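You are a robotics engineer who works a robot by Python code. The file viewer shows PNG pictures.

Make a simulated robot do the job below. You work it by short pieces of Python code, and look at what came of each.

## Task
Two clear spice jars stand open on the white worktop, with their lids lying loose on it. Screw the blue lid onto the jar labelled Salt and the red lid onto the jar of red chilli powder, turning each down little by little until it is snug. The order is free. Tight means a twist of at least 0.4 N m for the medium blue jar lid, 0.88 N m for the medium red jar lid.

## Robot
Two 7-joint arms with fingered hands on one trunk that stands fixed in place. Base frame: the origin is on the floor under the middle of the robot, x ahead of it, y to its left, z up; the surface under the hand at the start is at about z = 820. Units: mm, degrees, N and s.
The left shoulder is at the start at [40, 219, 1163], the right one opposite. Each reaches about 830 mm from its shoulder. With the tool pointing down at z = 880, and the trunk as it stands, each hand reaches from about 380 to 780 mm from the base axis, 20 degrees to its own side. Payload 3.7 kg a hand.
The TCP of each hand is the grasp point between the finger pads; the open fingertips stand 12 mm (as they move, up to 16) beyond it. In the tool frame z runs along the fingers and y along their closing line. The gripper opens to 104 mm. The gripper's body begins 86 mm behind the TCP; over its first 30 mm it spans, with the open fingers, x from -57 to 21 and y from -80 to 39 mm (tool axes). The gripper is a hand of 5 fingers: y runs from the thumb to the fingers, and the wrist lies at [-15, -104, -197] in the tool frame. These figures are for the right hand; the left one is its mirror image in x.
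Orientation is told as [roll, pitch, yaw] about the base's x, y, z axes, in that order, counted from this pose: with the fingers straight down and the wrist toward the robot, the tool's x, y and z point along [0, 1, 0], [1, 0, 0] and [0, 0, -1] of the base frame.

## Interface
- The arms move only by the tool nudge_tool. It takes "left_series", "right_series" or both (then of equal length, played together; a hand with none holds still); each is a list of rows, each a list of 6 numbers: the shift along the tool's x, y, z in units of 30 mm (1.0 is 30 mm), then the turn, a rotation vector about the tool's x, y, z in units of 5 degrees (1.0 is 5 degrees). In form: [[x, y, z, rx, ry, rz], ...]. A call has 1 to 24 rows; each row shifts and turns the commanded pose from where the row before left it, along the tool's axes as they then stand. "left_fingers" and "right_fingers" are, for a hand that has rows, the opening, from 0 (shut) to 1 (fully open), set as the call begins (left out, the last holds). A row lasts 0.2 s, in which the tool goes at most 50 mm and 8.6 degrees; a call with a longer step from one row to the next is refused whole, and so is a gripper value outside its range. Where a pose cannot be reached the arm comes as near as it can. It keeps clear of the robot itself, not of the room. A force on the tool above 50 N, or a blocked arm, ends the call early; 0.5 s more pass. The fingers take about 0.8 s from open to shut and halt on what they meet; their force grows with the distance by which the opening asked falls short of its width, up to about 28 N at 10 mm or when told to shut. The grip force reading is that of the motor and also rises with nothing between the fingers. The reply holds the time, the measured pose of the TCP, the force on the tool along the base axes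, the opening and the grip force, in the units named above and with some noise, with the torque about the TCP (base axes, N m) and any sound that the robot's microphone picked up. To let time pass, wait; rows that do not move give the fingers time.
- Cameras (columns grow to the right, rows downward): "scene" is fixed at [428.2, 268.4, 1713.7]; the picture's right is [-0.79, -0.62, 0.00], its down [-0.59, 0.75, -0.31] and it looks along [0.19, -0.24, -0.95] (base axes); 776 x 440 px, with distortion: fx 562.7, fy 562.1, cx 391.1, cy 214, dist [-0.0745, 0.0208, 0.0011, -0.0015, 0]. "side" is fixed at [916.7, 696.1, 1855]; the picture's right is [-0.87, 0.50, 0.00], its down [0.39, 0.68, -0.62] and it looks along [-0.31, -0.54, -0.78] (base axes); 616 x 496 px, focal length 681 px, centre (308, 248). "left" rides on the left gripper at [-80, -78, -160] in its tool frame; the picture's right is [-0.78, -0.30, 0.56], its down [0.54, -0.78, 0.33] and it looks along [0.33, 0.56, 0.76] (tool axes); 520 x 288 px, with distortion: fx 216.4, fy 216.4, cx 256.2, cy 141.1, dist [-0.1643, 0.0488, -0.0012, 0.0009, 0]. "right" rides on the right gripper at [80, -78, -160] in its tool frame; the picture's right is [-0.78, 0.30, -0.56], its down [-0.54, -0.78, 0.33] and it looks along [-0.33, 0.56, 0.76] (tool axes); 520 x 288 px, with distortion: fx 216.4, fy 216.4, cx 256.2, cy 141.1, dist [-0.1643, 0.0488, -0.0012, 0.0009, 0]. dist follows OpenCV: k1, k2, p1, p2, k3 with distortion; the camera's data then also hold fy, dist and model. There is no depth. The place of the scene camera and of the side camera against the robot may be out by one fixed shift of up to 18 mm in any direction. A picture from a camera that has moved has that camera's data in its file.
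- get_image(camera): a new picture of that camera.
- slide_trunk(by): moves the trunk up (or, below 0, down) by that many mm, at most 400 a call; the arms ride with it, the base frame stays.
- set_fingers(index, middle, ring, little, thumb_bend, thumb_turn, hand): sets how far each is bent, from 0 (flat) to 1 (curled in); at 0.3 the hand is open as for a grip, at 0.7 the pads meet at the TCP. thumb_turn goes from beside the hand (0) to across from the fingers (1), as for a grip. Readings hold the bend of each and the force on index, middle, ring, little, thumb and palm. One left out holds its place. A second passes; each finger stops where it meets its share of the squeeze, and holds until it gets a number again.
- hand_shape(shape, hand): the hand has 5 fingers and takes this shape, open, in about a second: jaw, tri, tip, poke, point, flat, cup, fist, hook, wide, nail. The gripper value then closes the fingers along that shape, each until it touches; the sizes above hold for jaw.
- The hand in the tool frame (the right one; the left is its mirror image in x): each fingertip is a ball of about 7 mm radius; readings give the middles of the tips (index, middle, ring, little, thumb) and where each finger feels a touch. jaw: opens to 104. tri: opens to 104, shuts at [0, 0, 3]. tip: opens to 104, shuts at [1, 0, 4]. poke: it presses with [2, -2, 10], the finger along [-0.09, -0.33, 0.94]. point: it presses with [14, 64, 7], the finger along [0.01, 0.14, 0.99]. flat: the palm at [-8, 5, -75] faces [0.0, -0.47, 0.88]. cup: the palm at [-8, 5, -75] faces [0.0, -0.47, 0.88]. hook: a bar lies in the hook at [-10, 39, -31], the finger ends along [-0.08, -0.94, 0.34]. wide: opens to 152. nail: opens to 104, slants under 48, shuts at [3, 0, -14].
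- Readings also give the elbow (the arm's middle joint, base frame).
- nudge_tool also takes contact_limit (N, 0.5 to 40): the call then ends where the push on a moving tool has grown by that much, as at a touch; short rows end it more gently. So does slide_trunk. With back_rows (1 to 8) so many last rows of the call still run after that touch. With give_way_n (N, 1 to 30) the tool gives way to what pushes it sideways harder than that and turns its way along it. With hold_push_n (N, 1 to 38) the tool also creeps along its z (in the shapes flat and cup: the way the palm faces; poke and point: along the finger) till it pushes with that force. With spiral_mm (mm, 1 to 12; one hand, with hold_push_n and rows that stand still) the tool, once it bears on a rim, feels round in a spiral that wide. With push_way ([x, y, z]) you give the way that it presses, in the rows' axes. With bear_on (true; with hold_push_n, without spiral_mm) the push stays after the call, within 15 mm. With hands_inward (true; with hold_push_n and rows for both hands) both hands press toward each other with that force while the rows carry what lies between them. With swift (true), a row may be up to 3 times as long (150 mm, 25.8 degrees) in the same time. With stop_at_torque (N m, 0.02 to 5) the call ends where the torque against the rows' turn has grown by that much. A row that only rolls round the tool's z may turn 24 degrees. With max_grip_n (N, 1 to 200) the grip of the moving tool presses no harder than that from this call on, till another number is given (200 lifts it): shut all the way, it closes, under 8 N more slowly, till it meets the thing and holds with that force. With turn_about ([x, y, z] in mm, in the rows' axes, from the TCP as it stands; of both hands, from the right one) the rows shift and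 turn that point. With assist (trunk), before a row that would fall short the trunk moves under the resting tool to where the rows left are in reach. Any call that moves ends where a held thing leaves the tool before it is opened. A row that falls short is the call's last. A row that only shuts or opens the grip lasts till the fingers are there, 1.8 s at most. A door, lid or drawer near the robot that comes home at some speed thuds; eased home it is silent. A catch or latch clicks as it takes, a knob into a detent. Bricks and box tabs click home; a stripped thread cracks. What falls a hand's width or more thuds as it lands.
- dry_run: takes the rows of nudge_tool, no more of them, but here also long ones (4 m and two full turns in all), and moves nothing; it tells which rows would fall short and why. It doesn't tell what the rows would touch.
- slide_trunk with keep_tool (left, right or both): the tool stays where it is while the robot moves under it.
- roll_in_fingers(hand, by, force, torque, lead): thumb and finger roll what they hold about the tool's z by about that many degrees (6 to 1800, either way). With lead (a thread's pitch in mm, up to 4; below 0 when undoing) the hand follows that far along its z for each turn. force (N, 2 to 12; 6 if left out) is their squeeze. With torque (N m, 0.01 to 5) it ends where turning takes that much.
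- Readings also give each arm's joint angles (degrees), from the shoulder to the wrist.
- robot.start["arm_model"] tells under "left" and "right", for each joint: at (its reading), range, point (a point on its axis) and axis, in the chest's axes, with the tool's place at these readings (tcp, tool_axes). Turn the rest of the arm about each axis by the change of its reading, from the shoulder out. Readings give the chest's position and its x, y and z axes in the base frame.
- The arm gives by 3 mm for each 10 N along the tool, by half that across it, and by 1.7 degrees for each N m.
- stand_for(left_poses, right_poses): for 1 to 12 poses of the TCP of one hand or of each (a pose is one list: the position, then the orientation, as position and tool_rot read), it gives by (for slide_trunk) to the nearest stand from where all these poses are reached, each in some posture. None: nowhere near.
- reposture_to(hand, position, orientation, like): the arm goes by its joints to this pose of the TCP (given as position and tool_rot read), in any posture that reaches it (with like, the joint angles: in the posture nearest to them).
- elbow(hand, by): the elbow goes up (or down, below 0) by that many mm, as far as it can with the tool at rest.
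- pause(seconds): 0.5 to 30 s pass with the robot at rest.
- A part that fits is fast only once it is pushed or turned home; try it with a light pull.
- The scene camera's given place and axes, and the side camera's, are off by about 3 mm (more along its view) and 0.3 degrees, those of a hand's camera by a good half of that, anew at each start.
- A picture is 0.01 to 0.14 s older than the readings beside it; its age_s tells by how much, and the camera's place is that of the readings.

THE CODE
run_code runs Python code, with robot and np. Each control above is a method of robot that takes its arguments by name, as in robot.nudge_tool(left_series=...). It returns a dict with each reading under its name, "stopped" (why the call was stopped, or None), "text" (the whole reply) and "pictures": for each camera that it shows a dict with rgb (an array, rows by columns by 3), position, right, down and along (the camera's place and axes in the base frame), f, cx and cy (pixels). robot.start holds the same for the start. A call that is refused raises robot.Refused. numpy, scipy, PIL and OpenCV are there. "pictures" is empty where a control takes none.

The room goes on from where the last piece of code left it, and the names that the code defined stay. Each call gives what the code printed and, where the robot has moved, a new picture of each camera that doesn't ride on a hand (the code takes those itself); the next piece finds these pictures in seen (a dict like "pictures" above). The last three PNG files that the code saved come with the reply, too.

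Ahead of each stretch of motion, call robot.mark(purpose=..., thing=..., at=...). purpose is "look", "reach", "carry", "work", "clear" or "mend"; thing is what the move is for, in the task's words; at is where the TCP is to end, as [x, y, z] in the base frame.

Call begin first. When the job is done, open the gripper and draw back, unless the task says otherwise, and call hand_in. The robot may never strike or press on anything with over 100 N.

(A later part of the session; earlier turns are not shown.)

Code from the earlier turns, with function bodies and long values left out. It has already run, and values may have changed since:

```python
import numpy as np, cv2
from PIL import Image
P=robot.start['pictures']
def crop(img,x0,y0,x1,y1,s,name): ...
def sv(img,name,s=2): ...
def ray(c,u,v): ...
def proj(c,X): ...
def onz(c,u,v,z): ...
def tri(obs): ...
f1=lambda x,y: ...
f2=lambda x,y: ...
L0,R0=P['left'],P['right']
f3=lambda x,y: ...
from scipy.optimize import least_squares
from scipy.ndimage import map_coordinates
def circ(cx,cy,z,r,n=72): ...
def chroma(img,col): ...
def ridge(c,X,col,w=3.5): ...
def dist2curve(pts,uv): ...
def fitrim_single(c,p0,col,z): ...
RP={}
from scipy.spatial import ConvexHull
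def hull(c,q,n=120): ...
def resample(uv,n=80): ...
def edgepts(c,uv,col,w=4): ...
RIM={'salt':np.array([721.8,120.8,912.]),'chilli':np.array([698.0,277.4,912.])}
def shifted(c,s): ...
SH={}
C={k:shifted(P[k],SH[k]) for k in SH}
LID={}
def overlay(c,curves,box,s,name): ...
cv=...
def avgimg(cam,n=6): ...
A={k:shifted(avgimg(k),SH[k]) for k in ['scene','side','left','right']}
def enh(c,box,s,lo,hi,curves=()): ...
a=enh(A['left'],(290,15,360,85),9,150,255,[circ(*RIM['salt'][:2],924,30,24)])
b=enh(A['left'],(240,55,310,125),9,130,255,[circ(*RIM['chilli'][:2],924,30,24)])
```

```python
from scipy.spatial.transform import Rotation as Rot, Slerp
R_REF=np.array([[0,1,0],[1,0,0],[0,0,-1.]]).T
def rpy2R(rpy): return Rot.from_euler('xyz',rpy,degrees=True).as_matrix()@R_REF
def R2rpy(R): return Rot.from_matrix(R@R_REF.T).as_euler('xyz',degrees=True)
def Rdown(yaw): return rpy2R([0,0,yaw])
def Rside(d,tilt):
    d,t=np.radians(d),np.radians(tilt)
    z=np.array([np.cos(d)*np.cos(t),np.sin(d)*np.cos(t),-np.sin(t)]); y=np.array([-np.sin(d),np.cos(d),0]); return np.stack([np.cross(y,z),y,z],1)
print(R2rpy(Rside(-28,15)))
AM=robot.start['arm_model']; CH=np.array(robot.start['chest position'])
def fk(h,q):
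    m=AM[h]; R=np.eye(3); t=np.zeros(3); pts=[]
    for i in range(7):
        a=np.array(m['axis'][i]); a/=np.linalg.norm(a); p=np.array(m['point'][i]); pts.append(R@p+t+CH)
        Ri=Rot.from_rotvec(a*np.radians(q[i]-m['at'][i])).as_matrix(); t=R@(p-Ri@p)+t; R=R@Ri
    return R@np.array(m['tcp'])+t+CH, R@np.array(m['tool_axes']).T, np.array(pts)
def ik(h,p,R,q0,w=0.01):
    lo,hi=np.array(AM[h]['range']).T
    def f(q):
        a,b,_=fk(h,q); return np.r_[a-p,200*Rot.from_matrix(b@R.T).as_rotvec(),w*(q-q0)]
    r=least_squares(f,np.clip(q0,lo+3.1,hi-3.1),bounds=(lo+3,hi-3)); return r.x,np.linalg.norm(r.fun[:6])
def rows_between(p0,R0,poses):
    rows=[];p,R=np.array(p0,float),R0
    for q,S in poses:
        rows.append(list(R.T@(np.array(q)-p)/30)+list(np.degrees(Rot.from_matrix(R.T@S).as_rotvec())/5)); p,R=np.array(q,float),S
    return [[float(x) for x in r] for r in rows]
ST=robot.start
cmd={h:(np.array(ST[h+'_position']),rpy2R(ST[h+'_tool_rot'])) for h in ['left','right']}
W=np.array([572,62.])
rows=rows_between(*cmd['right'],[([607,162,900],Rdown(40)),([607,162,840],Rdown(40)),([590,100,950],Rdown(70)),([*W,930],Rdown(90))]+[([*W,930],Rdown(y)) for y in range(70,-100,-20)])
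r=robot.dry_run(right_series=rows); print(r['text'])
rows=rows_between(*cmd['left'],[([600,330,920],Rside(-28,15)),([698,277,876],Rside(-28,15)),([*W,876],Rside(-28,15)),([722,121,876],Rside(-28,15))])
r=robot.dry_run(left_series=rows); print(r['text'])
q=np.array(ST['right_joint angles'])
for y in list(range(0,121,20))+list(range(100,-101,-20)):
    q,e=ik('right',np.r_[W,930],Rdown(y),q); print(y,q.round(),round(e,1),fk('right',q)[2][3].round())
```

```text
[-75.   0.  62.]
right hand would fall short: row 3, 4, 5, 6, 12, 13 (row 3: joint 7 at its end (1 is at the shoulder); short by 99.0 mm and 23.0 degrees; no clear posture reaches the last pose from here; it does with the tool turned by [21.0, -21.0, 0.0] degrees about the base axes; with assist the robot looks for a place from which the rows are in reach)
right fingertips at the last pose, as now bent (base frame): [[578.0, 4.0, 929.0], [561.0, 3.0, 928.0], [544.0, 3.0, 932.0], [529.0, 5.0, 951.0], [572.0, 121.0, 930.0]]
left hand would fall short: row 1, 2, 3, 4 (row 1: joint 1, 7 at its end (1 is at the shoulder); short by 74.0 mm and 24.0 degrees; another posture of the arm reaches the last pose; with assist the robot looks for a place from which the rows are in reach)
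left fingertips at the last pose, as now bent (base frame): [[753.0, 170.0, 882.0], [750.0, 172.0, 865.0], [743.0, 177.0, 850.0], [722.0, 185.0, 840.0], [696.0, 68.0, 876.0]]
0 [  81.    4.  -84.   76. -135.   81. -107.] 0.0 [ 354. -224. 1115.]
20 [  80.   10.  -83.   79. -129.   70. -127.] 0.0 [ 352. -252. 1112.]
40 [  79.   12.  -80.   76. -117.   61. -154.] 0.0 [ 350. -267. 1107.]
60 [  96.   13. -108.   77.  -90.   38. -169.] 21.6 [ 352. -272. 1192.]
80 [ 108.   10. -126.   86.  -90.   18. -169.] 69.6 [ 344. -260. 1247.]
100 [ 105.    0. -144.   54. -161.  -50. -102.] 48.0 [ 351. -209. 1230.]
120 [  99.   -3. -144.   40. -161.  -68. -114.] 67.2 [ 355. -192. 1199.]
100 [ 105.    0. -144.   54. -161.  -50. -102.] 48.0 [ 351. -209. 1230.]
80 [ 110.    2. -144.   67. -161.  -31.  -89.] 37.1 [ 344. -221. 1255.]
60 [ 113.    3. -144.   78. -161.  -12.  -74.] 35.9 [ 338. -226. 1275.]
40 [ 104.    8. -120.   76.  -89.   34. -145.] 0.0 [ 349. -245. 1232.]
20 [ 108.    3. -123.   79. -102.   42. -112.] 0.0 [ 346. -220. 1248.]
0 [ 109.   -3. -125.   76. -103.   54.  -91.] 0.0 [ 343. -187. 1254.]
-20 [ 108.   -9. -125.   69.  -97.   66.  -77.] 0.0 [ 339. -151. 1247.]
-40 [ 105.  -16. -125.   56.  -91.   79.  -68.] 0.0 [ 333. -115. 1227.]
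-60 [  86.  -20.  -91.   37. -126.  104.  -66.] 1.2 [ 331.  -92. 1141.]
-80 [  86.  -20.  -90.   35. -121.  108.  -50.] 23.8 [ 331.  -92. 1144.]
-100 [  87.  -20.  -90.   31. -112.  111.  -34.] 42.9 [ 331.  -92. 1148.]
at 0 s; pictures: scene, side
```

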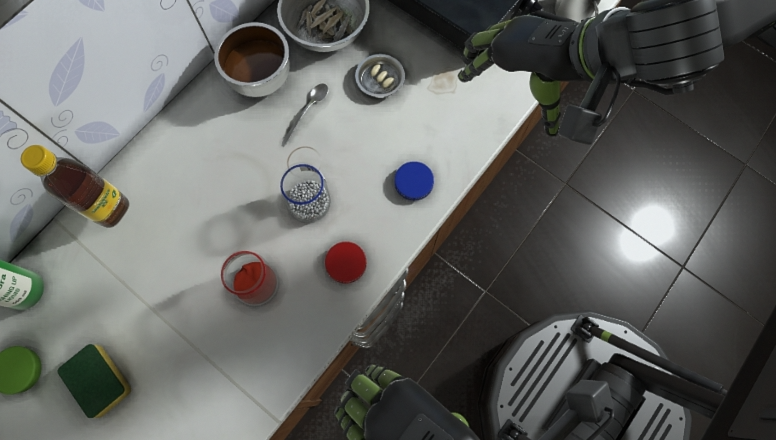

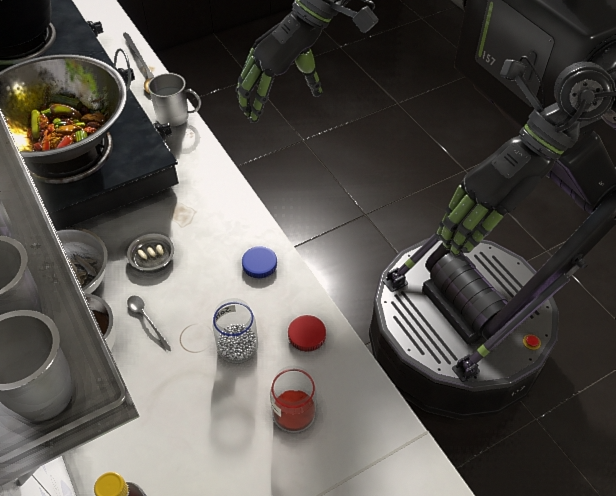

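```python
rng=np.random.default_rng(0)
def sols(h,p,R,n=40):
    lo,hi=np.array(AM[h]['range']).T; out=[]
    for i in range(n):
        q,e=ik(h,np.array(p,float),R,rng.uniform(lo,hi),w=0.001)
        if e<0.5: out.append(q)
    return out
for p in ([698,277,876],[572,62,876],[722,121,876]):
    S=sols('left',p,Rside(-28,15),30); print(p)
    S.sort(key=lambda q:(q[5]>0,fk('left',q)[2][3][2]))
    for q in S: print('  ',q.round(),fk('left',q)[2][3].round())
```

```text
[698, 277, 876]
   [ 24.   5.   5.  76.  -9. -22.  92.] [187. 246. 882.]
   [ 26.  -6.  19.  76.   6. -22.  61.] [197. 194. 887.]
   [ 35. -20.  45.  76.  23. -27.  18.] [226. 124. 923.]
   [ 35.  34. -45.  76. -29. -35. 162.] [208. 386. 951.]
   [ 39.  37. -53.  76. -29. -38. 169.] [216. 398. 967.]
   [ 39.  37. -53.  76. -29. -38. 169.] [216. 398. 967.]
   [  57.   42.  -85.   76.  -25.  -45. -169.] [ 250.  419. 1031.]
   [  59.   43.  -88.   76.  -25.  -46. -167.] [ 253.  419. 1037.]
   [ 89. -16. 144.  76.  17. -52. -68.] [ 348.  144. 1140.]
   [ 24.  14.  -8.  76. 161.  25. -64.] [185. 292. 889.]
   [  31.  -16.   36.   76. -161.   25. -149.] [215. 145. 908.]
   [  31.  -16.   36.   76. -161.   25. -149.] [215. 145. 908.]
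   [  31.  -16.   36.   76. -161.   25. -149.] [215. 145. 908.]
   [  31.  -16.   36.   76. -161.   25. -149.] [215. 145. 908.]
   [  31.  -16.   36.   76. -161.   25. -149.] [215. 145. 908.]
   [  31.  -16.   36.   76. -161.   25. -149.] [215. 145. 908.]
   [  35.  -20.   45.   76. -157.   27. -162.] [226. 124. 923.]
   [  35.  -20.   45.   76. -157.   27. -162.] [226. 124. 923.]
   [ 33.  33. -41.  76. 151.  34. -21.] [204. 379. 943.]
   [  77.   39. -119.   76.  161.   51.   31.] [ 288.  406. 1095.]
[572, 62, 876]
   [  7.  -4. -26.  98. -55. -46. 134.] [ 95. 189. 851.]
   [  1. -20. -12.  98. -56. -31. 118.] [ 66. 109. 866.]
   [ 17.  11. -44.  98. -49. -61. 149.] [145. 265. 866.]
   [ 38.  23. -73.  98. -35. -78. 169.] [229. 327. 931.]
   [ 38.  23. -73.  98. -35. -78. 169.] [229. 327. 931.]
   [ 38.  23. -73.  98. -35. -78. 169.] [229. 327. 931.]
   [ 38.  23. -73.  98. -35. -78. 169.] [229. 327. 931.]
   [  90.    5. -144.   98.   11.  -91. -134.] [ 357.  234. 1149.]
   [  5.  -7. -24.  98. 124.  43. -49.] [ 88. 175. 852.]
   [  3. -11. -19.  98. 124.  38. -54.] [ 78. 150. 855.]
   [  2. -15. -16.  98. 123.  35. -58.] [ 71. 131. 859.]
   [  1. -20. -11.  98. 124.  30. -63.] [ 65. 107. 866.]
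   [  1. -20. -11.  98. 124.  30. -63.] [ 65. 107. 866.]
   [ 31.  21. -64.  98. 140.  73. -17.] [204. 315. 907.]
   [ 55.  25. -95.  98. 156.  86.   4.] [282. 335. 992.]
   [  61.   24. -103.   98.  161.   89.   10.] [ 299.  331. 1016.]
   [  61.   24. -103.   98.  161.   89.   10.] [ 299.  331. 1016.]
[722, 121, 876]
   [ 30. -20.  12.  66. -49. -17. 107.] [208. 115. 914.]
   [ 30. -20.  12.  66. -49. -17. 107.] [208. 115. 914.]
   [ 30. -20.  12.  66. -49. -17. 107.] [208. 115. 914.]
   [ 30. -20.  12.  66. -49. -17. 107.] [208. 115. 914.]
   [ 30. -20.  12.  66. -49. -17. 107.] [208. 115. 914.]
   [ 30. -20.  12.  66. -49. -17. 107.] [208. 115. 914.]
   [ 30. -20.  12.  66. -49. -17. 107.] [208. 115. 914.]
   [ 30. -20.  12.  66. -49. -17. 107.] [208. 115. 914.]
   [ 40.  12. -46.  66. -39. -45. 159.] [251. 272. 931.]
   [ 41.  13. -49.  66. -37. -46. 161.] [255. 278. 936.]
   [ 46.  17. -61.  66. -32. -50. 169.] [271. 296. 958.]
   [  65.   21.  -97.   66.  -16.  -58. -169.] [ 315.  312. 1033.]
   [  65.   21.  -97.   66.  -16.  -58. -169.] [ 315.  312. 1033.]
   [  68.   20. -103.   66.  -13.  -59. -165.] [ 322.  310. 1046.]
   [  77.   17. -120.   66.   -5.  -60. -155.] [ 339.  295. 1083.]
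   [  83.   12. -134.   66.    2.  -60. -145.] [ 349.  272. 1112.]
   [  87.    8. -144.   66.    8.  -60. -138.] [ 355.  252. 1130.]
   [ 30.  -7.  -8.  66. 129.  28. -50.] [213. 175. 900.]
   [ 31.  -2. -17.  66. 131.  32. -42.] [220. 202. 901.]
   [ 30. -20.  12.  66. 131.  17. -73.] [208. 115. 914.]
   [ 51.  19. -71.  66. 152.  53.  -5.] [283. 306. 978.]
at 0 s; pictures: none, as the robot has not moved
```

```python
RS=Rside(-28,15); dvec=np.array([np.cos(np.radians(-28)),np.sin(np.radians(-28)),0])
pre=np.array([698,277.4,876])-105*dvec+[0,0,40]
q0=np.array(ST['left_joint angles'])
qg,e=ik('left',pre,RS,np.array([10,18,-15,95,-15,-25,115.])); print(pre.round(),qg.round(),e,fk('left',qg)[2][3].round())
for s in np.linspace(0,1,11):
    p,R,pts=fk('left',q0+(qg-q0)*s); print(round(s,1),p.round(),'little',(p+R@[51,57,-19]).round(),'thumb',(p+R@[0,-66,2]).round(),'wrist',pts[5].round())
q=qg
for p in ([698,277,876],[620,200,886],[572,62,876],[640,160,890],[722,121,876]):
    q,e=ik('left',np.array(p,float),RS,q); print(p,q.round(),round(e,1),fk('left',q)[2][3].round())
q=np.array(ST['right_joint angles'])
for y in (10,20,30,40):
    q,e=ik('right',np.array([607,162,840.]),Rdown(y),q); print(y,q.round(),round(e,1),fk('right',q)[2][3].round())
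```

```text
[605. 327. 916.] [  8.  28.  -5. 102.  -7. -34. 117.] 0.0009695759496200088 [101. 368. 889.]
0.0 [ 395.  276. 1123.] little [ 452.  327. 1142.] thumb [ 329.  276. 1121.] wrist [ 290.  291. 1320.]
0.1 [ 432.  306. 1129.] little [ 480.  366. 1148.] thumb [ 368.  297. 1118.] wrist [ 298.  333. 1306.]
0.2 [ 464.  339. 1128.] little [ 501.  407. 1143.] thumb [ 404.  320. 1111.] wrist [ 305.  370. 1282.]
0.3 [ 491.  371. 1119.] little [ 519.  444. 1128.] thumb [ 435.  342. 1099.] wrist [ 313.  401. 1251.]
0.4 [ 514.  399. 1101.] little [ 532.  475. 1102.] thumb [ 463.  362. 1080.] wrist [ 321.  424. 1212.]
0.5 [ 533.  419. 1075.] little [ 544.  497. 1067.] thumb [ 488.  374. 1056.] wrist [ 330.  437. 1167.]
0.6 [ 550.  428. 1043.] little [ 555.  505. 1027.] thumb [ 510.  378. 1026.] wrist [ 340.  439. 1120.]
0.7 [ 565.  424. 1007.] little [566. 499. 983.] thumb [530. 370. 994.] wrist [ 351.  428. 1072.]
0.8 [579. 406. 972.] little [578. 479. 941.] thumb [547. 349. 963.] wrist [ 362.  406. 1027.]
0.9 [593. 374. 940.] little [591. 442. 902.] thumb [563. 315. 936.] wrist [374. 371. 986.]
1.0 [605. 327. 916.] little [604. 392. 872.] thumb [576. 268. 915.] wrist [385. 326. 953.]
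[698, 277, 876] [ 24.  14.  -8.  76. -19. -25. 117.] 0.0 [185. 293. 890.]
[620, 200, 886] [ 11.   6. -10.  98. -29. -35. 116.] 0.0 [118. 249. 856.]
[572, 62, 876] [  3. -11. -19.  98. -56. -39. 127.] 0.0 [ 78. 152. 855.]
[640, 160, 890] [ 15.   3. -14.  93. -36. -38. 122.] 0.0 [142. 231. 862.]
[722, 121, 876] [ 30.  -5. -13.  66. -50. -30. 134.] 0.0 [216. 190. 900.]
10 [  74.  -20.  -88.   34. -135.   57. -125.] 0.0 [ 322.  -94. 1084.]
20 [  74.  -16.  -86.   37. -131.   53. -136.] 0.0 [ 328. -110. 1081.]
30 [  73.  -15.  -84.   37. -125.   49. -151.] 0.0 [ 330. -120. 1078.]
40 [  73.  -14.  -81.   34. -117.   47. -168.] 0.0 [ 330. -122. 1076.]
at 0 s; pictures: none, as the robot has not moved
```

```python
def show(r,hs=('left','right')):
    print('t',r['time'],'stopped:',r['stopped'])
    for h in hs:
        print(h,'pos',r[h+'_position'],'rot',r[h+'_tool_rot'],'F',r[h+'_force'],'T',r[h+'_wrist_torque'],'open',r[h+'_opening'],'grip',r[h+'_finger_force'],'ff',r[h+'_finger forces'])
        print('    q',r[h+'_joint angles'],'elbow',r[h+'_elbow'],'tips',r[h+'_fingertips'])
robot.mark(purpose='reach',thing='jar of red chilli powder',at=[float(x) for x in pre.round()])
r=robot.reposture_to(hand='left',position=[float(x) for x in pre],orientation=[float(x) for x in R2rpy(RS)],like=[float(x) for x in qg])
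print(r['text'])
cmd['left']=(pre.copy(),RS)
Lp=avgimg('left',3); sv(Lp['rgb'],'l.png',3)
```

```text
time: 4.2
left_position: [605.1, 326.6, 916.2]
left_tool_rot: [-74.8, 0.1, 62.0]
left_force: [-0.7, 0.2, 0.3]
left_wrist_torque: [0.0, 0.0, 0.01]
left_opening: 103.6
left_finger_force: 0.1
left_shape: jaw
left_bend: [0.3, 0.3, 0.3, 0.3, 0.3, 0.97]
left_finger forces: [0.0, 0.0, 0.2, 0.0, 0.0, 0.0]
left_fingertips: [[-6.5, 58.5, 3.0], [11.9, 59.0, 4.3], [28.1, 59.9, 0.5], [42.9, 57.2, -19.3], [0.1, -59.1, 2.0]]
left_joint angles: [8.5, 30.4, -7.2, 102.2, -8.7, -35.2, 121.1]
left_elbow: [100.7, 378.9, 891.2]
right_position: [521.0, -61.3, 1142.3]
right_tool_rot: [-0.1, 0.1, -0.1]
right_force: [0.6, -0.2, 0.2]
right_wrist_torque: [-0.04, -0.03, -0.01]
right_opening: 103.8
right_finger_force: 0.1
right_shape: jaw
right_bend: [0.3, 0.3, 0.3, 0.3, 0.3, 0.97]
right_finger forces: [0.0, 0.1, 0.0, 0.0, 0.0, 0.0]
right_fingertips: [[6.4, 58.8, 2.2], [-11.1, 58.6, 3.2], [-28.8, 58.5, 0.6], [-42.8, 57.0, -18.8], [-0.9, -59.4, 2.4]]
right_joint angles: [99.1, 23.6, -68.1, 95.8, -114.8, 101.5, -115.3]
right_elbow: [334.1, -327.7, 1217.8]
trunk travel left (down, up): [-400.0, 71.0]
chest position: [2.7, 1.0, 1162.3]
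chest axes: [[1.0, 0.0, -0.002], [0.0, 1.0, -0.0008], [0.002, 0.0008, 1.0]]
at 4 s; pictures: scene, side, l.png
```

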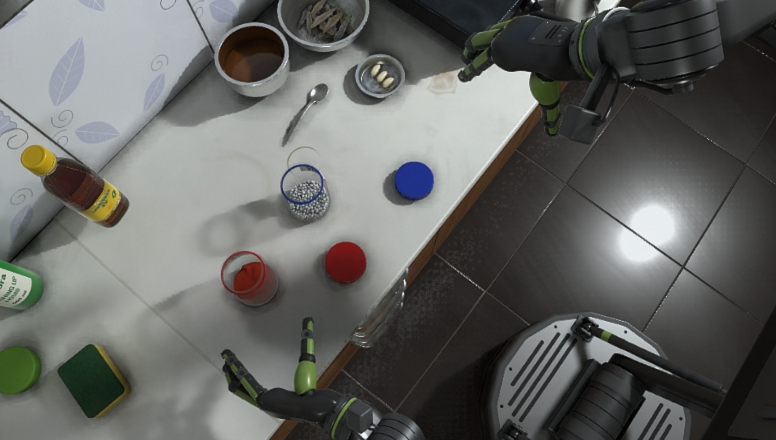

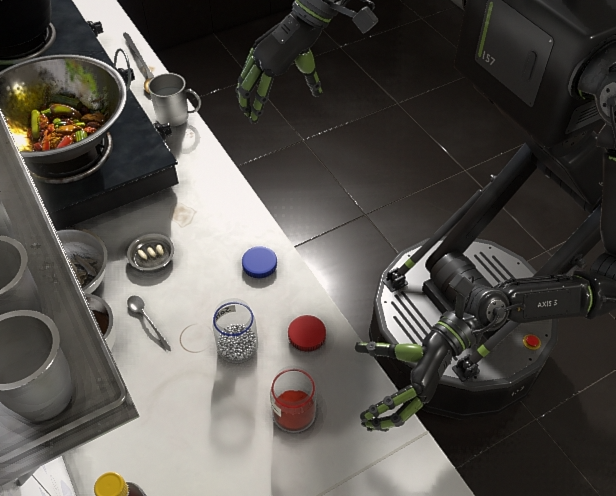

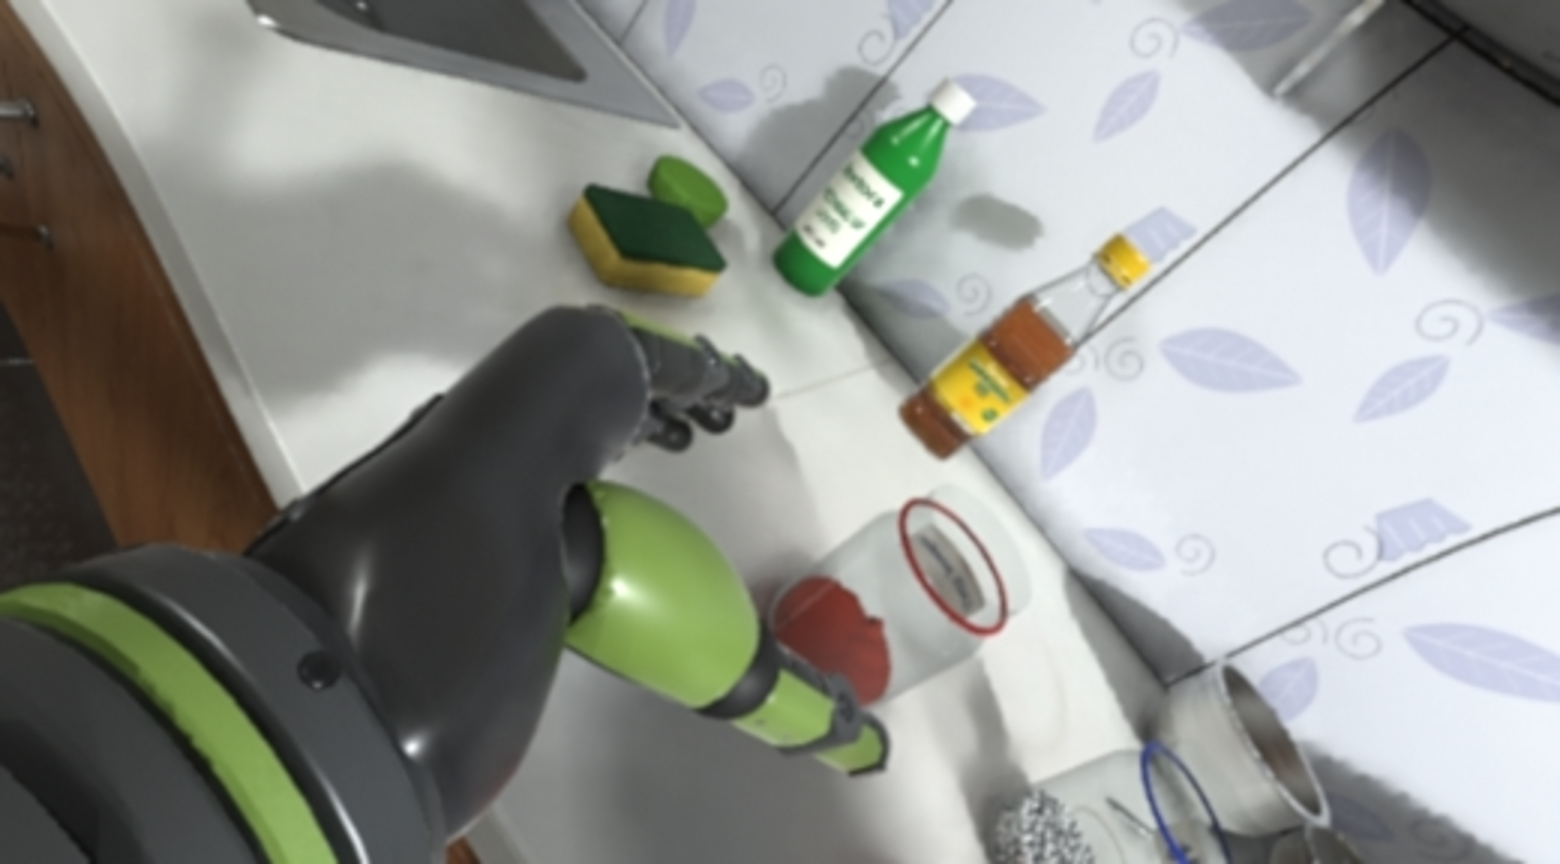

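```python
def fitring(cams,p0,col,fixr=31.1,shift=None):
    p=np.array(p0,float)
    for it in range(3):
        E=[ridge(c,circ(*p,fixr),col,3.5) for c in cams]
        r=least_squares(lambda q:np.concatenate([dist2curve(e,proj(c,circ(*q,fixr,180))) for c,e in zip(cams,E)]),p,loss='soft_l1',f_scale=0.3); p=r.x
    return p,np.std(r.fun),[len(e) for e in E]
print(fitring([Lp],RIM['chilli'],'r'), fitring([Lp],RIM['salt'],'b'))
cv=[circ(*RIM['chilli'],31.1,30),circ(*RIM['chilli'][:2],926,30,30),circ(*RIM['chilli'][:2],822,34,30),circ(*RIM['chilli'][:2],898,35,30)]
Image.fromarray(enh(Lp,(245,150,355,245),10,100,240,cv)).save('a.png')
def path(h,wps,vmax=32,wmax=7.0,ease=True,n=None):
    """smooth path through waypoints [(p,R),...] from the commanded pose; returns list of poses"""
    from scipy.interpolate import PchipInterpolator
    ps=[cmd[h][0]]+[np.array(w[0],float) for w in wps]; Rs=[cmd[h][1]]+[w[1] for w in wps]
    seg=[max(np.linalg.norm(b-a)/vmax,np.degrees(Rot.from_matrix(S@R.T).magnitude())/wmax,1e-3) for a,b,R,S in zip(ps,ps[1:],Rs,Rs[1:])]
    s=np.r_[0,np.cumsum(seg)]
    if n is None: n=max(1,int(np.ceil(s[-1]*(1.25 if ease else 1))))
    u=np.arange(1,n+1)/n
    if ease: u=0.55*u+0.45*(0.5-0.5*np.cos(np.pi*u))
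    u=np.clip(u*s[-1],0,s[-1])
    pp=PchipInterpolator(s,np.array(ps))(u); rr=Slerp(s,Rot.from_matrix(Rs))(u).as_matrix()
    return list(zip(pp,rr))
def series(pl=None,pr=None):
    kw={}
    if pl and pr:
        n=max(len(pl),len(pr)); pl=pl+[pl[-1]]*(n-len(pl)); pr=pr+[pr[-1]]*(n-len(pr))
    if pl: kw['left_series']=rows_between(*cmd['left'],pl)
    if pr: kw['right_series']=rows_between(*cmd['right'],pr)
    return kw
def dry(pl=None,pr=None): print(robot.dry_run(**series(pl,pr))['text'])
def go(pl=None,pr=None,**k):
    global last
    r=robot.nudge_tool(**series(pl,pr),**k); last=r
    for h,p in (('left',pl),('right',pr)):
        if p: cmd[h]=(np.array(p[-1][0],float),p[-1][1])
    show(r,[h for h,p in (('left',pl),('right',pr)) if p])
    extra=[l for l in r['text'].split('\n') if not l.startswith(('left_','right_','time','trunk travel','chest'))]
    if extra: print('  EXTRA',extra)
    return r
dry(pl=[(np.array(p,float),RS) for p in ([650,303,885],[694,280,876],[660,235,886],[620,180,886],[590,120,886],[572,62,876],[640,160,900],[720,121,876])])
dry(pr=path('right',[([600,140,960],Rdown(20)),([607,162,890],Rdown(22)),([607,162,840],Rdown(22))]))
```

```text
(array([702.12209406, 277.86663183, 906.86895022]), np.float64(0.10830409087737779), [72]) (array([726.66612505, 118.48628369, 906.79431635]), np.float64(0.21536456307543508), [53])
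every row is in reach
left fingertips at the last pose, as now bent (base frame): [[751.0, 170.0, 881.0], [748.0, 173.0, 864.0], [742.0, 177.0, 849.0], [721.0, 185.0, 839.0], [694.0, 68.0, 876.0]]
every row is in reach
right fingertips at the last pose, as now bent (base frame): [[658.0, 190.0, 839.0], [666.0, 174.0, 838.0], [672.0, 158.0, 842.0], [676.0, 144.0, 861.0], [552.0, 140.0, 840.0]]
at 4 s; pictures: scene, side, a.png
```

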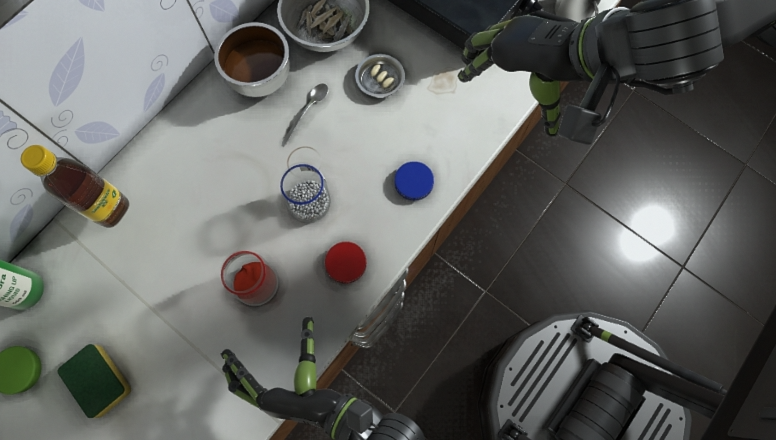

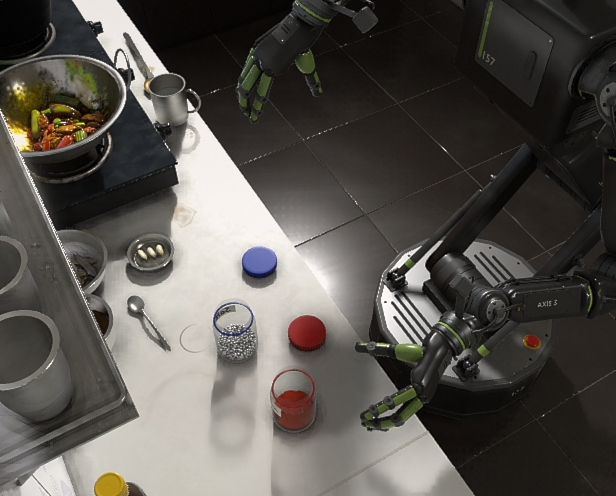

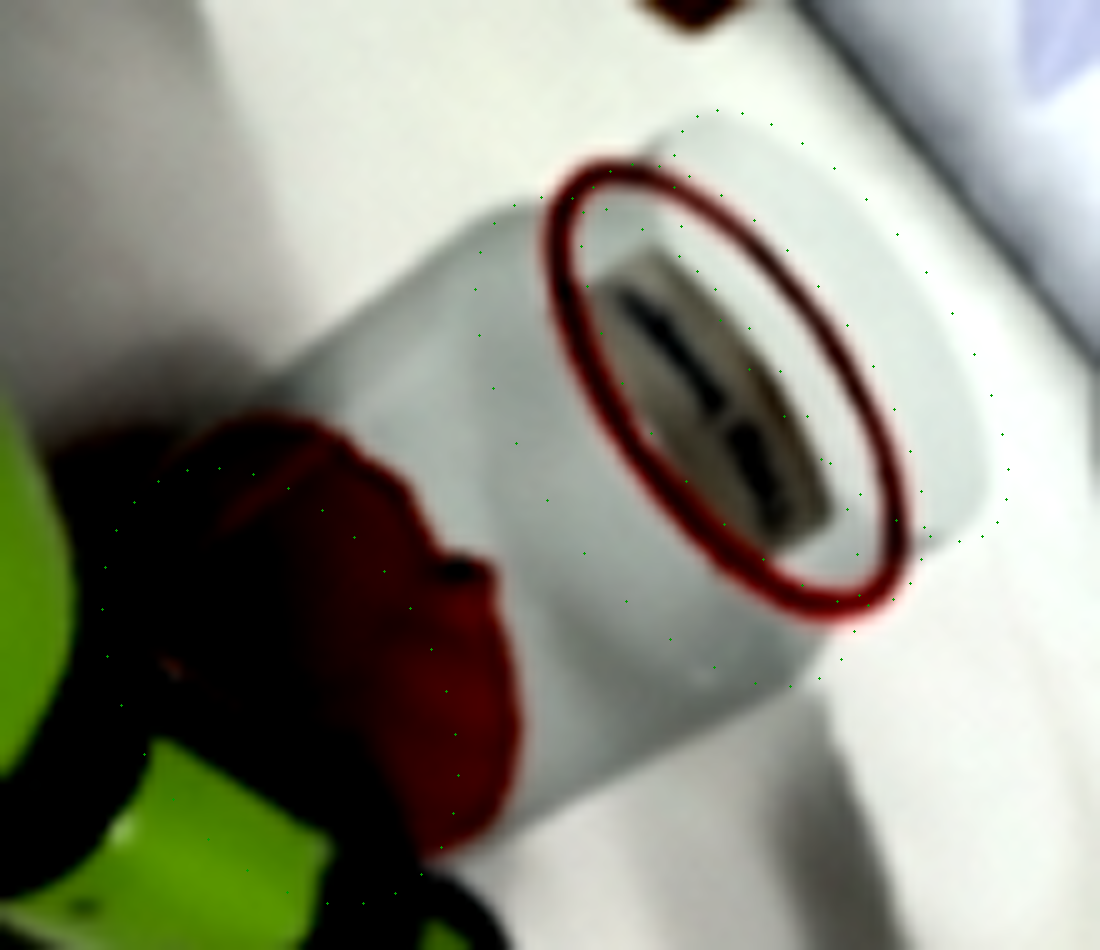

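```python
YL=30; RL=Rdown(YL)
lid=np.array([608.,162.8,0]); tgt=lid+4*RL[:,0]
pr=path('right',[([590,125,985],Rdown(22)),([tgt[0],tgt[1],885],RL)],vmax=40)
dry(pr=pr+[(np.r_[tgt[:2],838],RL)])
robot.mark(purpose='reach',thing='red lid',at=[float(tgt[0]),float(tgt[1]),885.])
r=go(pr=pr,right_fingers=0.83)
Rp=avgimg('right',3); sv(Rp['rgb'],'r.png',3)
```

```text
every row is in reach
right fingertips at the last pose, as now bent (base frame): [[653.0, 201.0, 837.0], [662.0, 187.0, 836.0], [671.0, 172.0, 840.0], [677.0, 158.0, 859.0], [555.0, 137.0, 838.0]]
t 7.6 stopped: None
right pos [606.4, 164.9, 886.5] rot [0.0, 0.0, 29.9] F [-0.4, -0.7, -0.7] T [-0.02, 0.0, 0.01] open 86.3 grip 0.0 ff [0.0, 0.1, 0.0, 0.0, 0.0, 0.0]
    q [80.2, -12.1, -88.2, 43.7, -118.9, 53.1, -146.7] elbow [341.7, -132.4, 1108.1] tips [[5.3, 50.0, 4.2], [-11.7, 49.5, 4.0], [-26.9, 51.8, 0.5], [-43.6, 50.8, -15.3], [0.1, -51.0, 3.0]]
  EXTRA ["right joints allow a turn about the tool's z of: [30.0, -10.0]"]
at 8 s; pictures: scene, side, r.png
```

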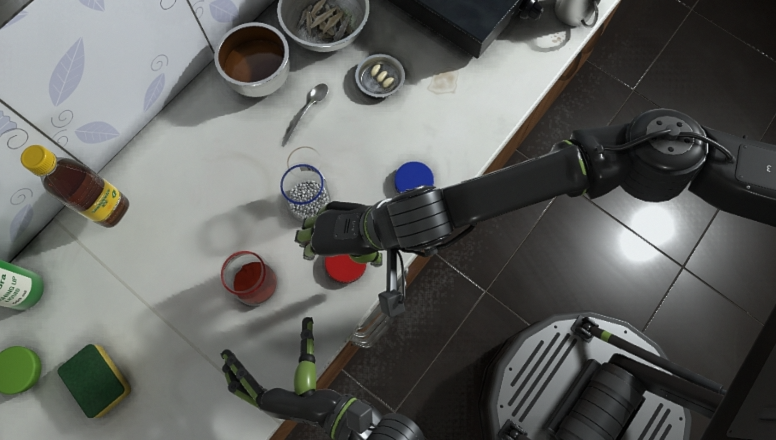

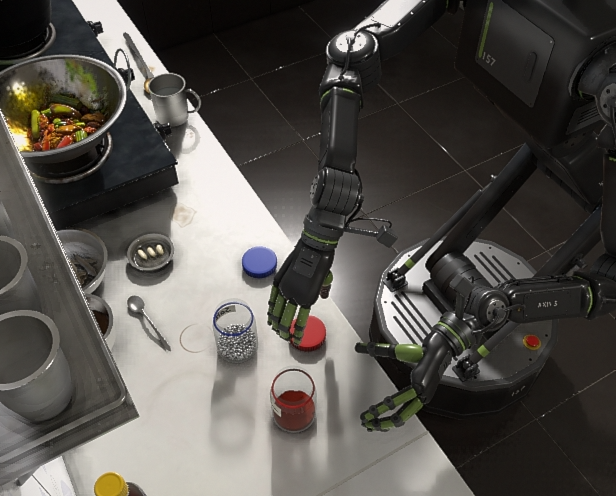

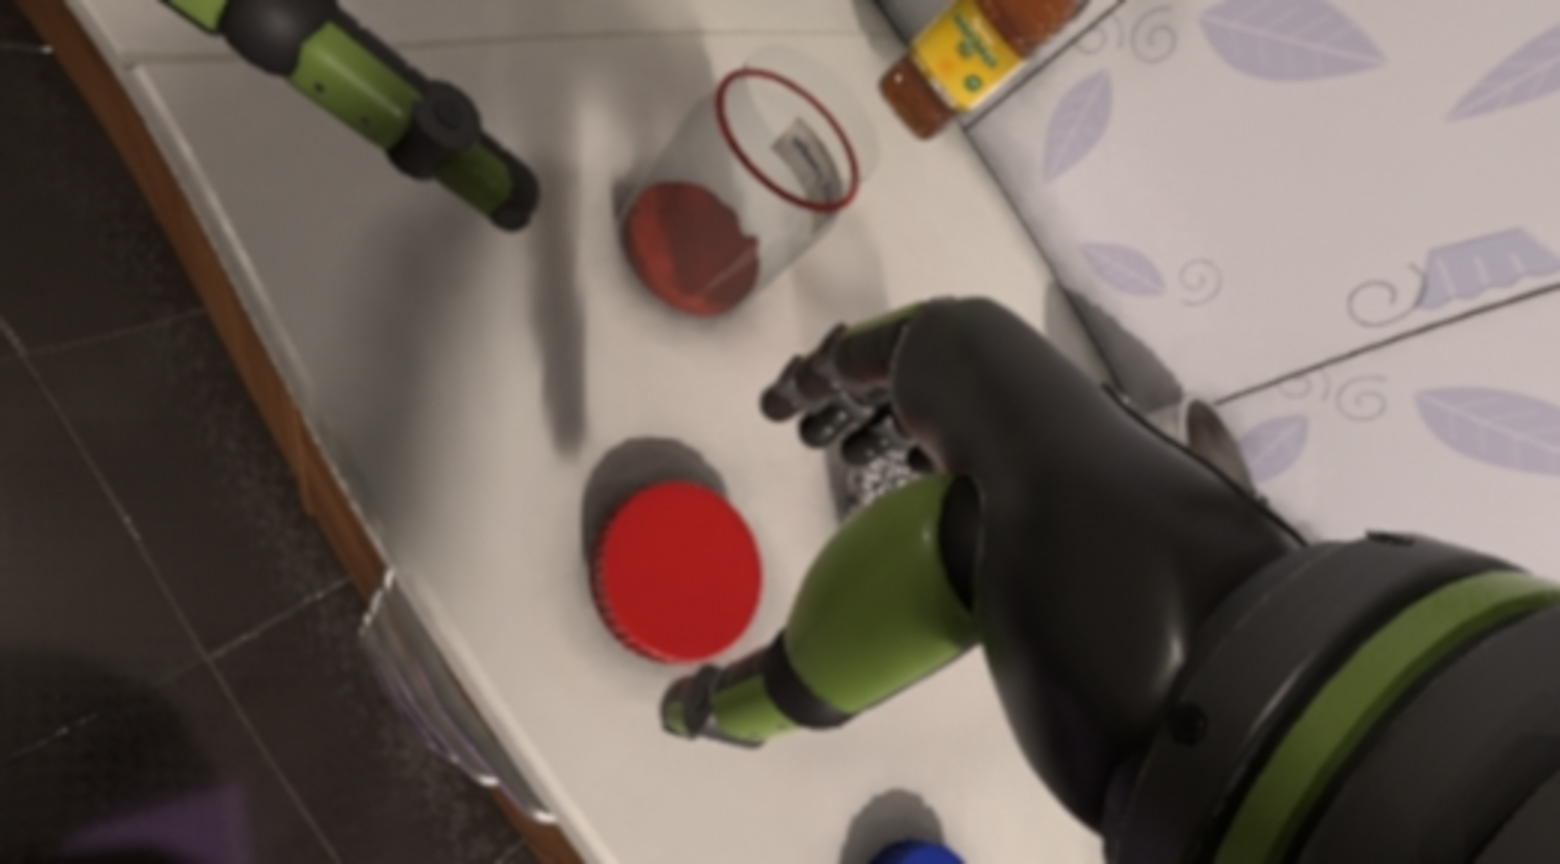

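```python
def corr(c,e):
    """apply mount error e (3 shifts in camera axes, 3 turns in deg)"""
    B=np.stack([c['right'],c['down'],c['along']],1); d=dict(c)
    d['position']=np.array(c['position'])+B@e[:3]
    B2=B@Rot.from_rotvec(np.radians(e[3:])).as_matrix(); d['right'],d['down'],d['along']=B2.T
    return d
raw={k:shifted(A[k],-SH[k]) for k in A}
OBS=[]
for k in raw:
    for n,col in (('salt','b'),('chilli','r')): OBS.append((k,raw[k],'ring',n,ridge(A[k],circ(*RIM[n],31.1),col)))
    for n,col in (('blue','b'),('red','r')): OBS.append((k,raw[k],'lid',n,edgepts(A[k],hull(A[k],LID[n]),col)))
for k,c,n,col in (('left',Lp,'chilli','r'),('left',Lp,'salt','b'),('right',Rp,'chilli','r')):
    p,s,m=fitring([c],RIM[n]-[0,0,2],col); print(k,n,p.round(1),s,m); OBS.append((k,c,'ring',n,ridge(c,circ(*p,31.1),col)))
q=np.array([608,162.8,838,33,15.])
for it in range(3):
    E=edgepts(Rp,hull(Rp,q),'r',5)
    r=least_squares(lambda x:dist2curve(E,hull(Rp,[x[0],x[1],838,x[2],15])),[q[0],q[1],q[3]],loss='soft_l1',f_scale=.3); q[[0,1,3]]=r.x
print('lid in Rp at z838',q.round(1),np.std(r.fun)); OBS.append(('right',Rp,'lid','red',E))
CK=['scene','side','left','right']
def unpack(x):
    e={k:x[6*i:6*i+6] for i,k in enumerate(CK)}; sh=x[24:27]; o=x[27:]
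    return e,sh,{'salt':[o[0],o[1],o[4],o[5]],'chilli':[o[2],o[3],o[4],o[5]],'blue':[o[6],o[7],o[10],o[11],o[12]],'red':[o[8],o[9],o[10],o[11],o[12]]}
def cam(k,c,e,sh):
    d=corr(c,e[k]); 
    if k in('scene','side'): d['position']=d['position']+sh
    return d
def res(x):
    e,sh,ob=unpack(x); out=[]
    for k,c,t,n,pts in OBS:
        d=cam(k,c,e,sh); uv=proj(d,circ(*ob[n],120)) if t=='ring' else hull(d,ob[n],90)
        out.append(dist2curve(pts,uv)/(0.25 if t=='ring' else 0.5)/np.sqrt(len(pts)/4))
    for k in CK: out.append(e[k]/(np.r_[2,2,4,.2,.2,.2] if k in('scene','side') else np.r_[1.2,1.2,1.8,.13,.13,.13]))
    out.append(sh/8); return np.concatenate(out)
x0=np.r_[np.zeros(27),722,121,699,278,910,31.1,608,-15,608,163,838,33,15]
r=least_squares(res,x0,loss='soft_l1'); EE,SS,OB=unpack(r.x); sdv=np.sqrt(np.diag(np.linalg.inv(r.jac.T@r.jac)))
print({k:v.round(2) for k,v in EE.items()},SS.round(1)); print({k:np.round(v,1) for k,v in OB.items()}); print(sdv[27:].round(1),r.cost)
cc=lambda k,c:cam(k,c,EE,SS)
q=OB['red']; Image.fromarray(enh(cc('right',Rp),(185,145,275,240),10,20,220,[circ(*q[:4],40),circ(q[0],q[1],q[2]-q[4],q[3],40)])).save('a.png')
```

```text
left chilli [702.1 277.9 906.9] 0.10832423235151395 [72]
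left salt [727.4 118.1 906.5] 0.17892759172723596 [52]
right chilli [702.  280.4 907.2] 0.09391840181153885 [72]
lid in Rp at z838 [609.2 165.  838.   32.3  15. ] 0.8514965590980991
{'scene': array([-0.13,  0.93, -0.35, -0.07,  0.01, -0.22]), 'side': array([-0.63, -0.1 ,  0.29, -0.03, -0.1 ,  0.01]), 'left': array([-0.02,  0.18,  1.38, -0.02, -0.1 ,  0.01]), 'right': array([-0.28,  1.47,  1.06, -0.06,  0.11,  0.09])} [ 0.7  6.9 -3. ]
{'salt': array([725.4, 120.7, 906.5,  31.1]), 'chilli': array([701.2, 278.4, 906.5,  31.1]), 'blue': array([610.9, -16.4, 832.5,  33.1,  12. ]), 'red': array([610.8, 163. , 832.5,  33.1,  12. ])}
[1.6 0.7 1.6 0.7 1.  0.1 1.5 0.9 1.4 0.7 1.6 0.3 1.6] 30.141042525037882
at 8 s; pictures: a.png
```

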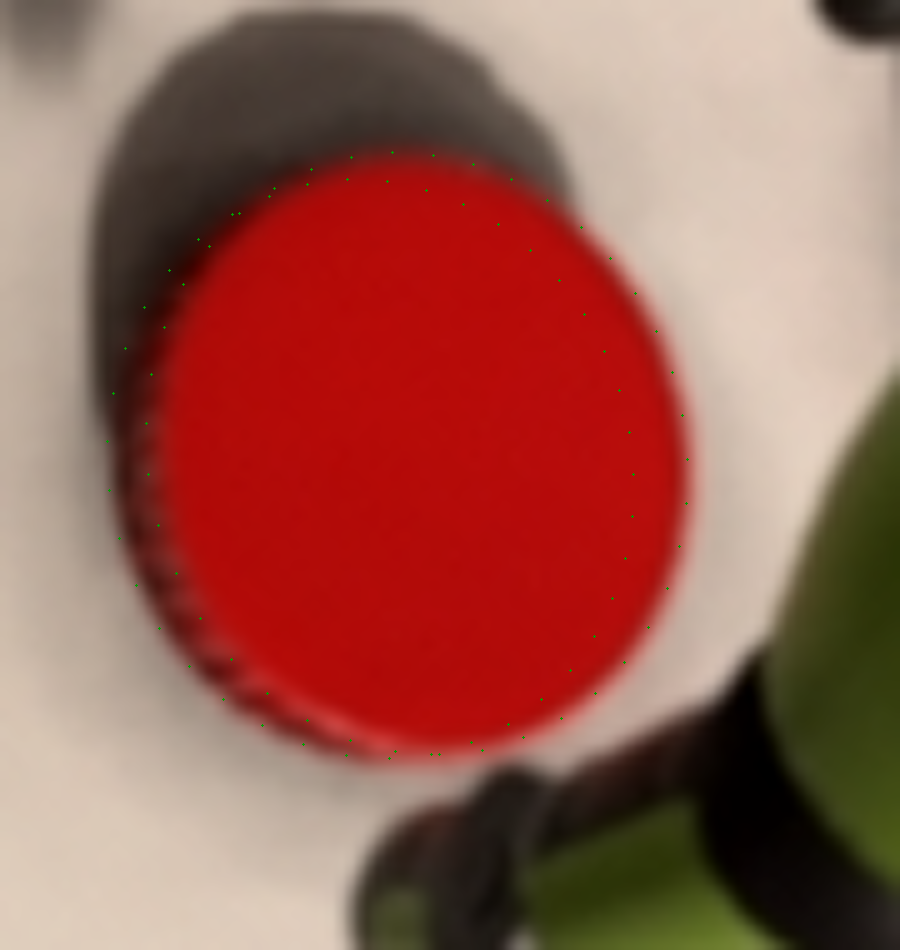

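```python
def sync(h,r=None,rot=False):
    r=r or last
    cmd[h]=(np.array(r[h+'_position'],float), rpy2R(r[h+'_tool_rot']) if rot else cmd[h][1])
sync('right')
tgt=np.array([610.5,163.3,0])+4*RL[:,0]
pr=[(np.r_[tgt[:2],z],RL) for z in [868,852,838]+list(np.arange(836.8,827,-1.2))]
robot.mark(purpose='reach',thing='red lid',at=[float(tgt[0]),float(tgt[1]),832.])
r=go(pr=pr,contact_limit=2.5)
Rp2=avgimg('right',2); sv(Rp2['rgb'],'r.png',3)
```

```text
t 11.8 stopped: stopped in row 12 (right hand): the force on the tool changed by as much as was asked; the commanded pose now lies on the row's line, as far along as the tool got
right pos [608.5, 168.4, 832.5] rot [0.0, 0.0, 29.9] F [0.1, -0.5, -0.3] T [0.0, -0.03, -0.01] open 86.3 grip 0.0 ff [0.1, 0.4, 0.1, 0.0, 0.0, 0.0]
    q [74.9, -16.0, -90.3, 34.6, -119.6, 46.5, -149.8] elbow [329.7, -113.0, 1085.5] tips [[5.3, 50.0, 4.2], [-11.7, 49.5, 4.0], [-26.9, 51.8, 0.5], [-43.6, 50.8, -15.3], [0.1, -51.0, 3.0]]
  EXTRA ["right joints allow a turn about the tool's z of: [20.0, -10.0]", "stopped in row 12 (right hand): the force on the tool changed by as much as was asked; the commanded pose now lies on the row's line, as far along as the tool got"]
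at 12 s; pictures: scene, side, r.png
```

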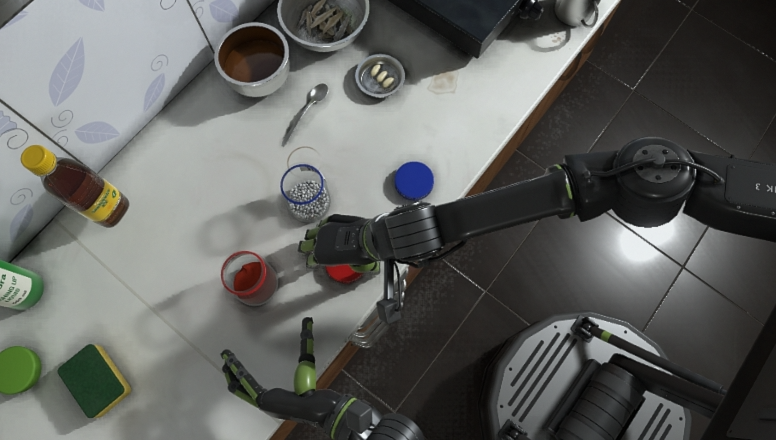

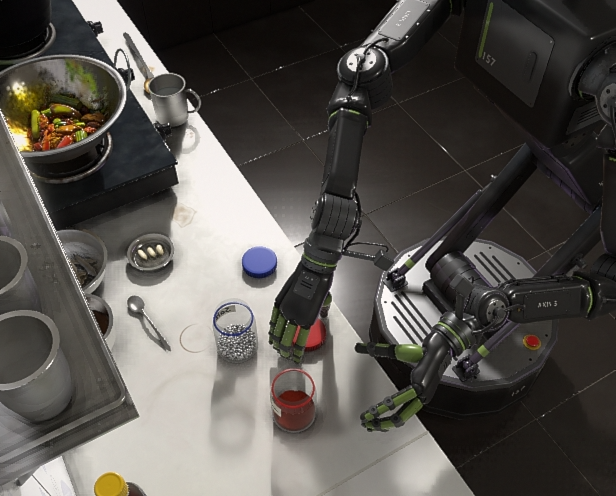

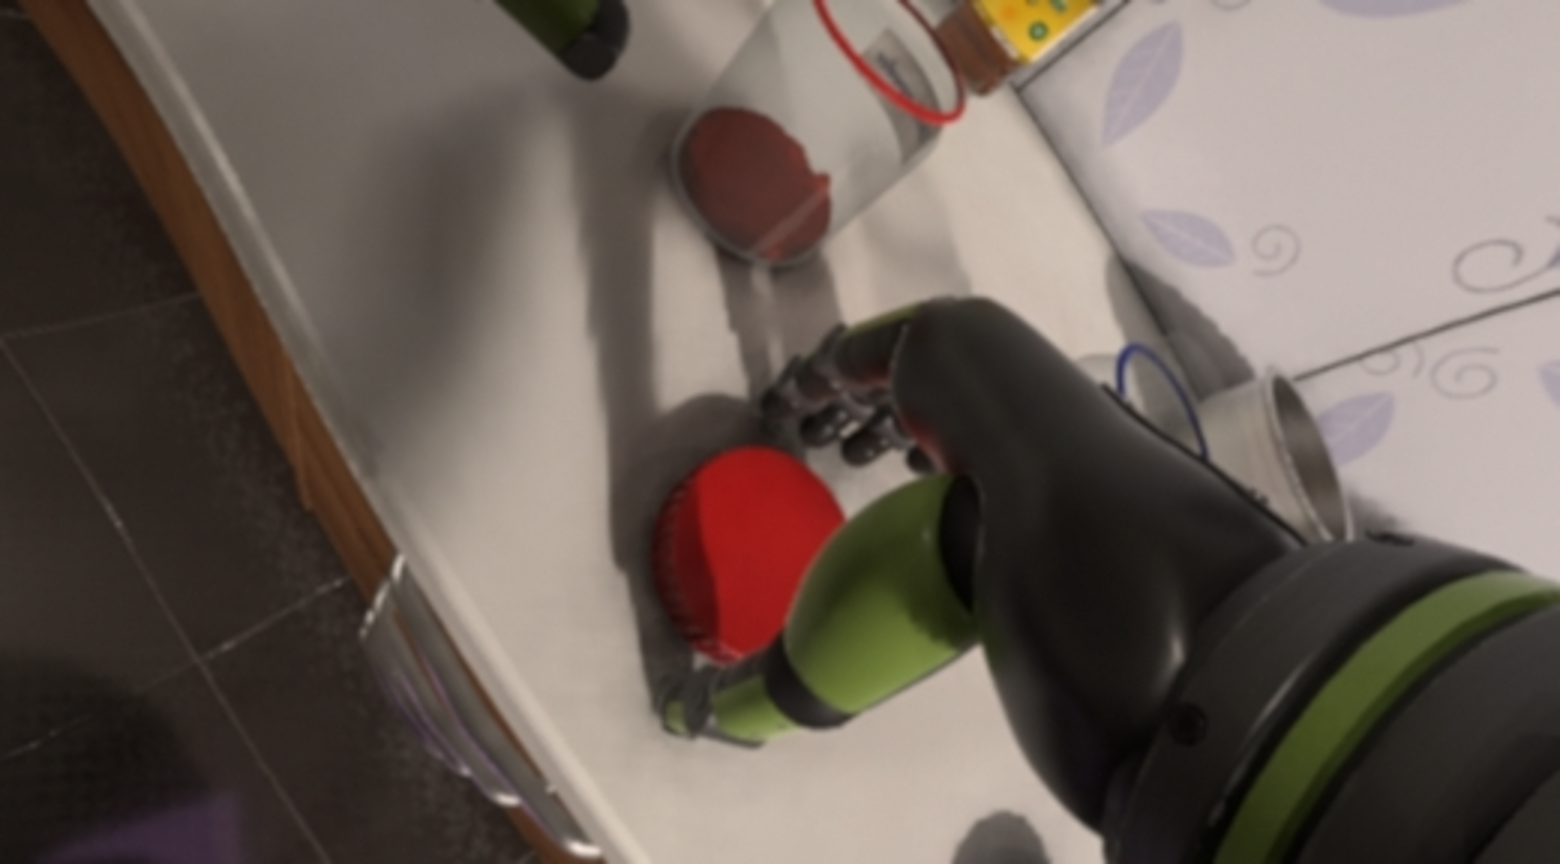

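```python
sync('right')
p=cmd['right'][0]+[0,0,1.0]
robot.mark(purpose='reach',thing='red lid',at=[float(x) for x in p])
r=go(pr=[(p,RL)]*4,right_fingers=0.0,max_grip_n=16)
Rp3=avgimg('right',2); sv(Rp3['rgb'],'r.png',3)
```

```text
t 13.1 stopped: None
right pos [608.3, 168.5, 832.8] rot [0.0, 0.0, 29.9] F [-0.3, -0.3, -0.1] T [-0.03, -0.02, 0.02] open 63.5 grip 0.1 ff [0.0, 0.4, 0.2, 0.0, 0.5, 0.0]
    q [74.9, -16.0, -90.3, 34.5, -119.5, 46.6, -149.9] elbow [329.7, -113.0, 1085.5] tips [[4.9, 38.9, 4.5], [-11.1, 39.2, 3.9], [-27.4, 34.2, -0.6], [-43.8, 36.7, -11.7], [-0.2, -38.4, 3.2]]
  EXTRA ["right joints allow a turn about the tool's z of: [20.0, -10.0]"]
at 13 s; pictures: scene, side, r.png
```

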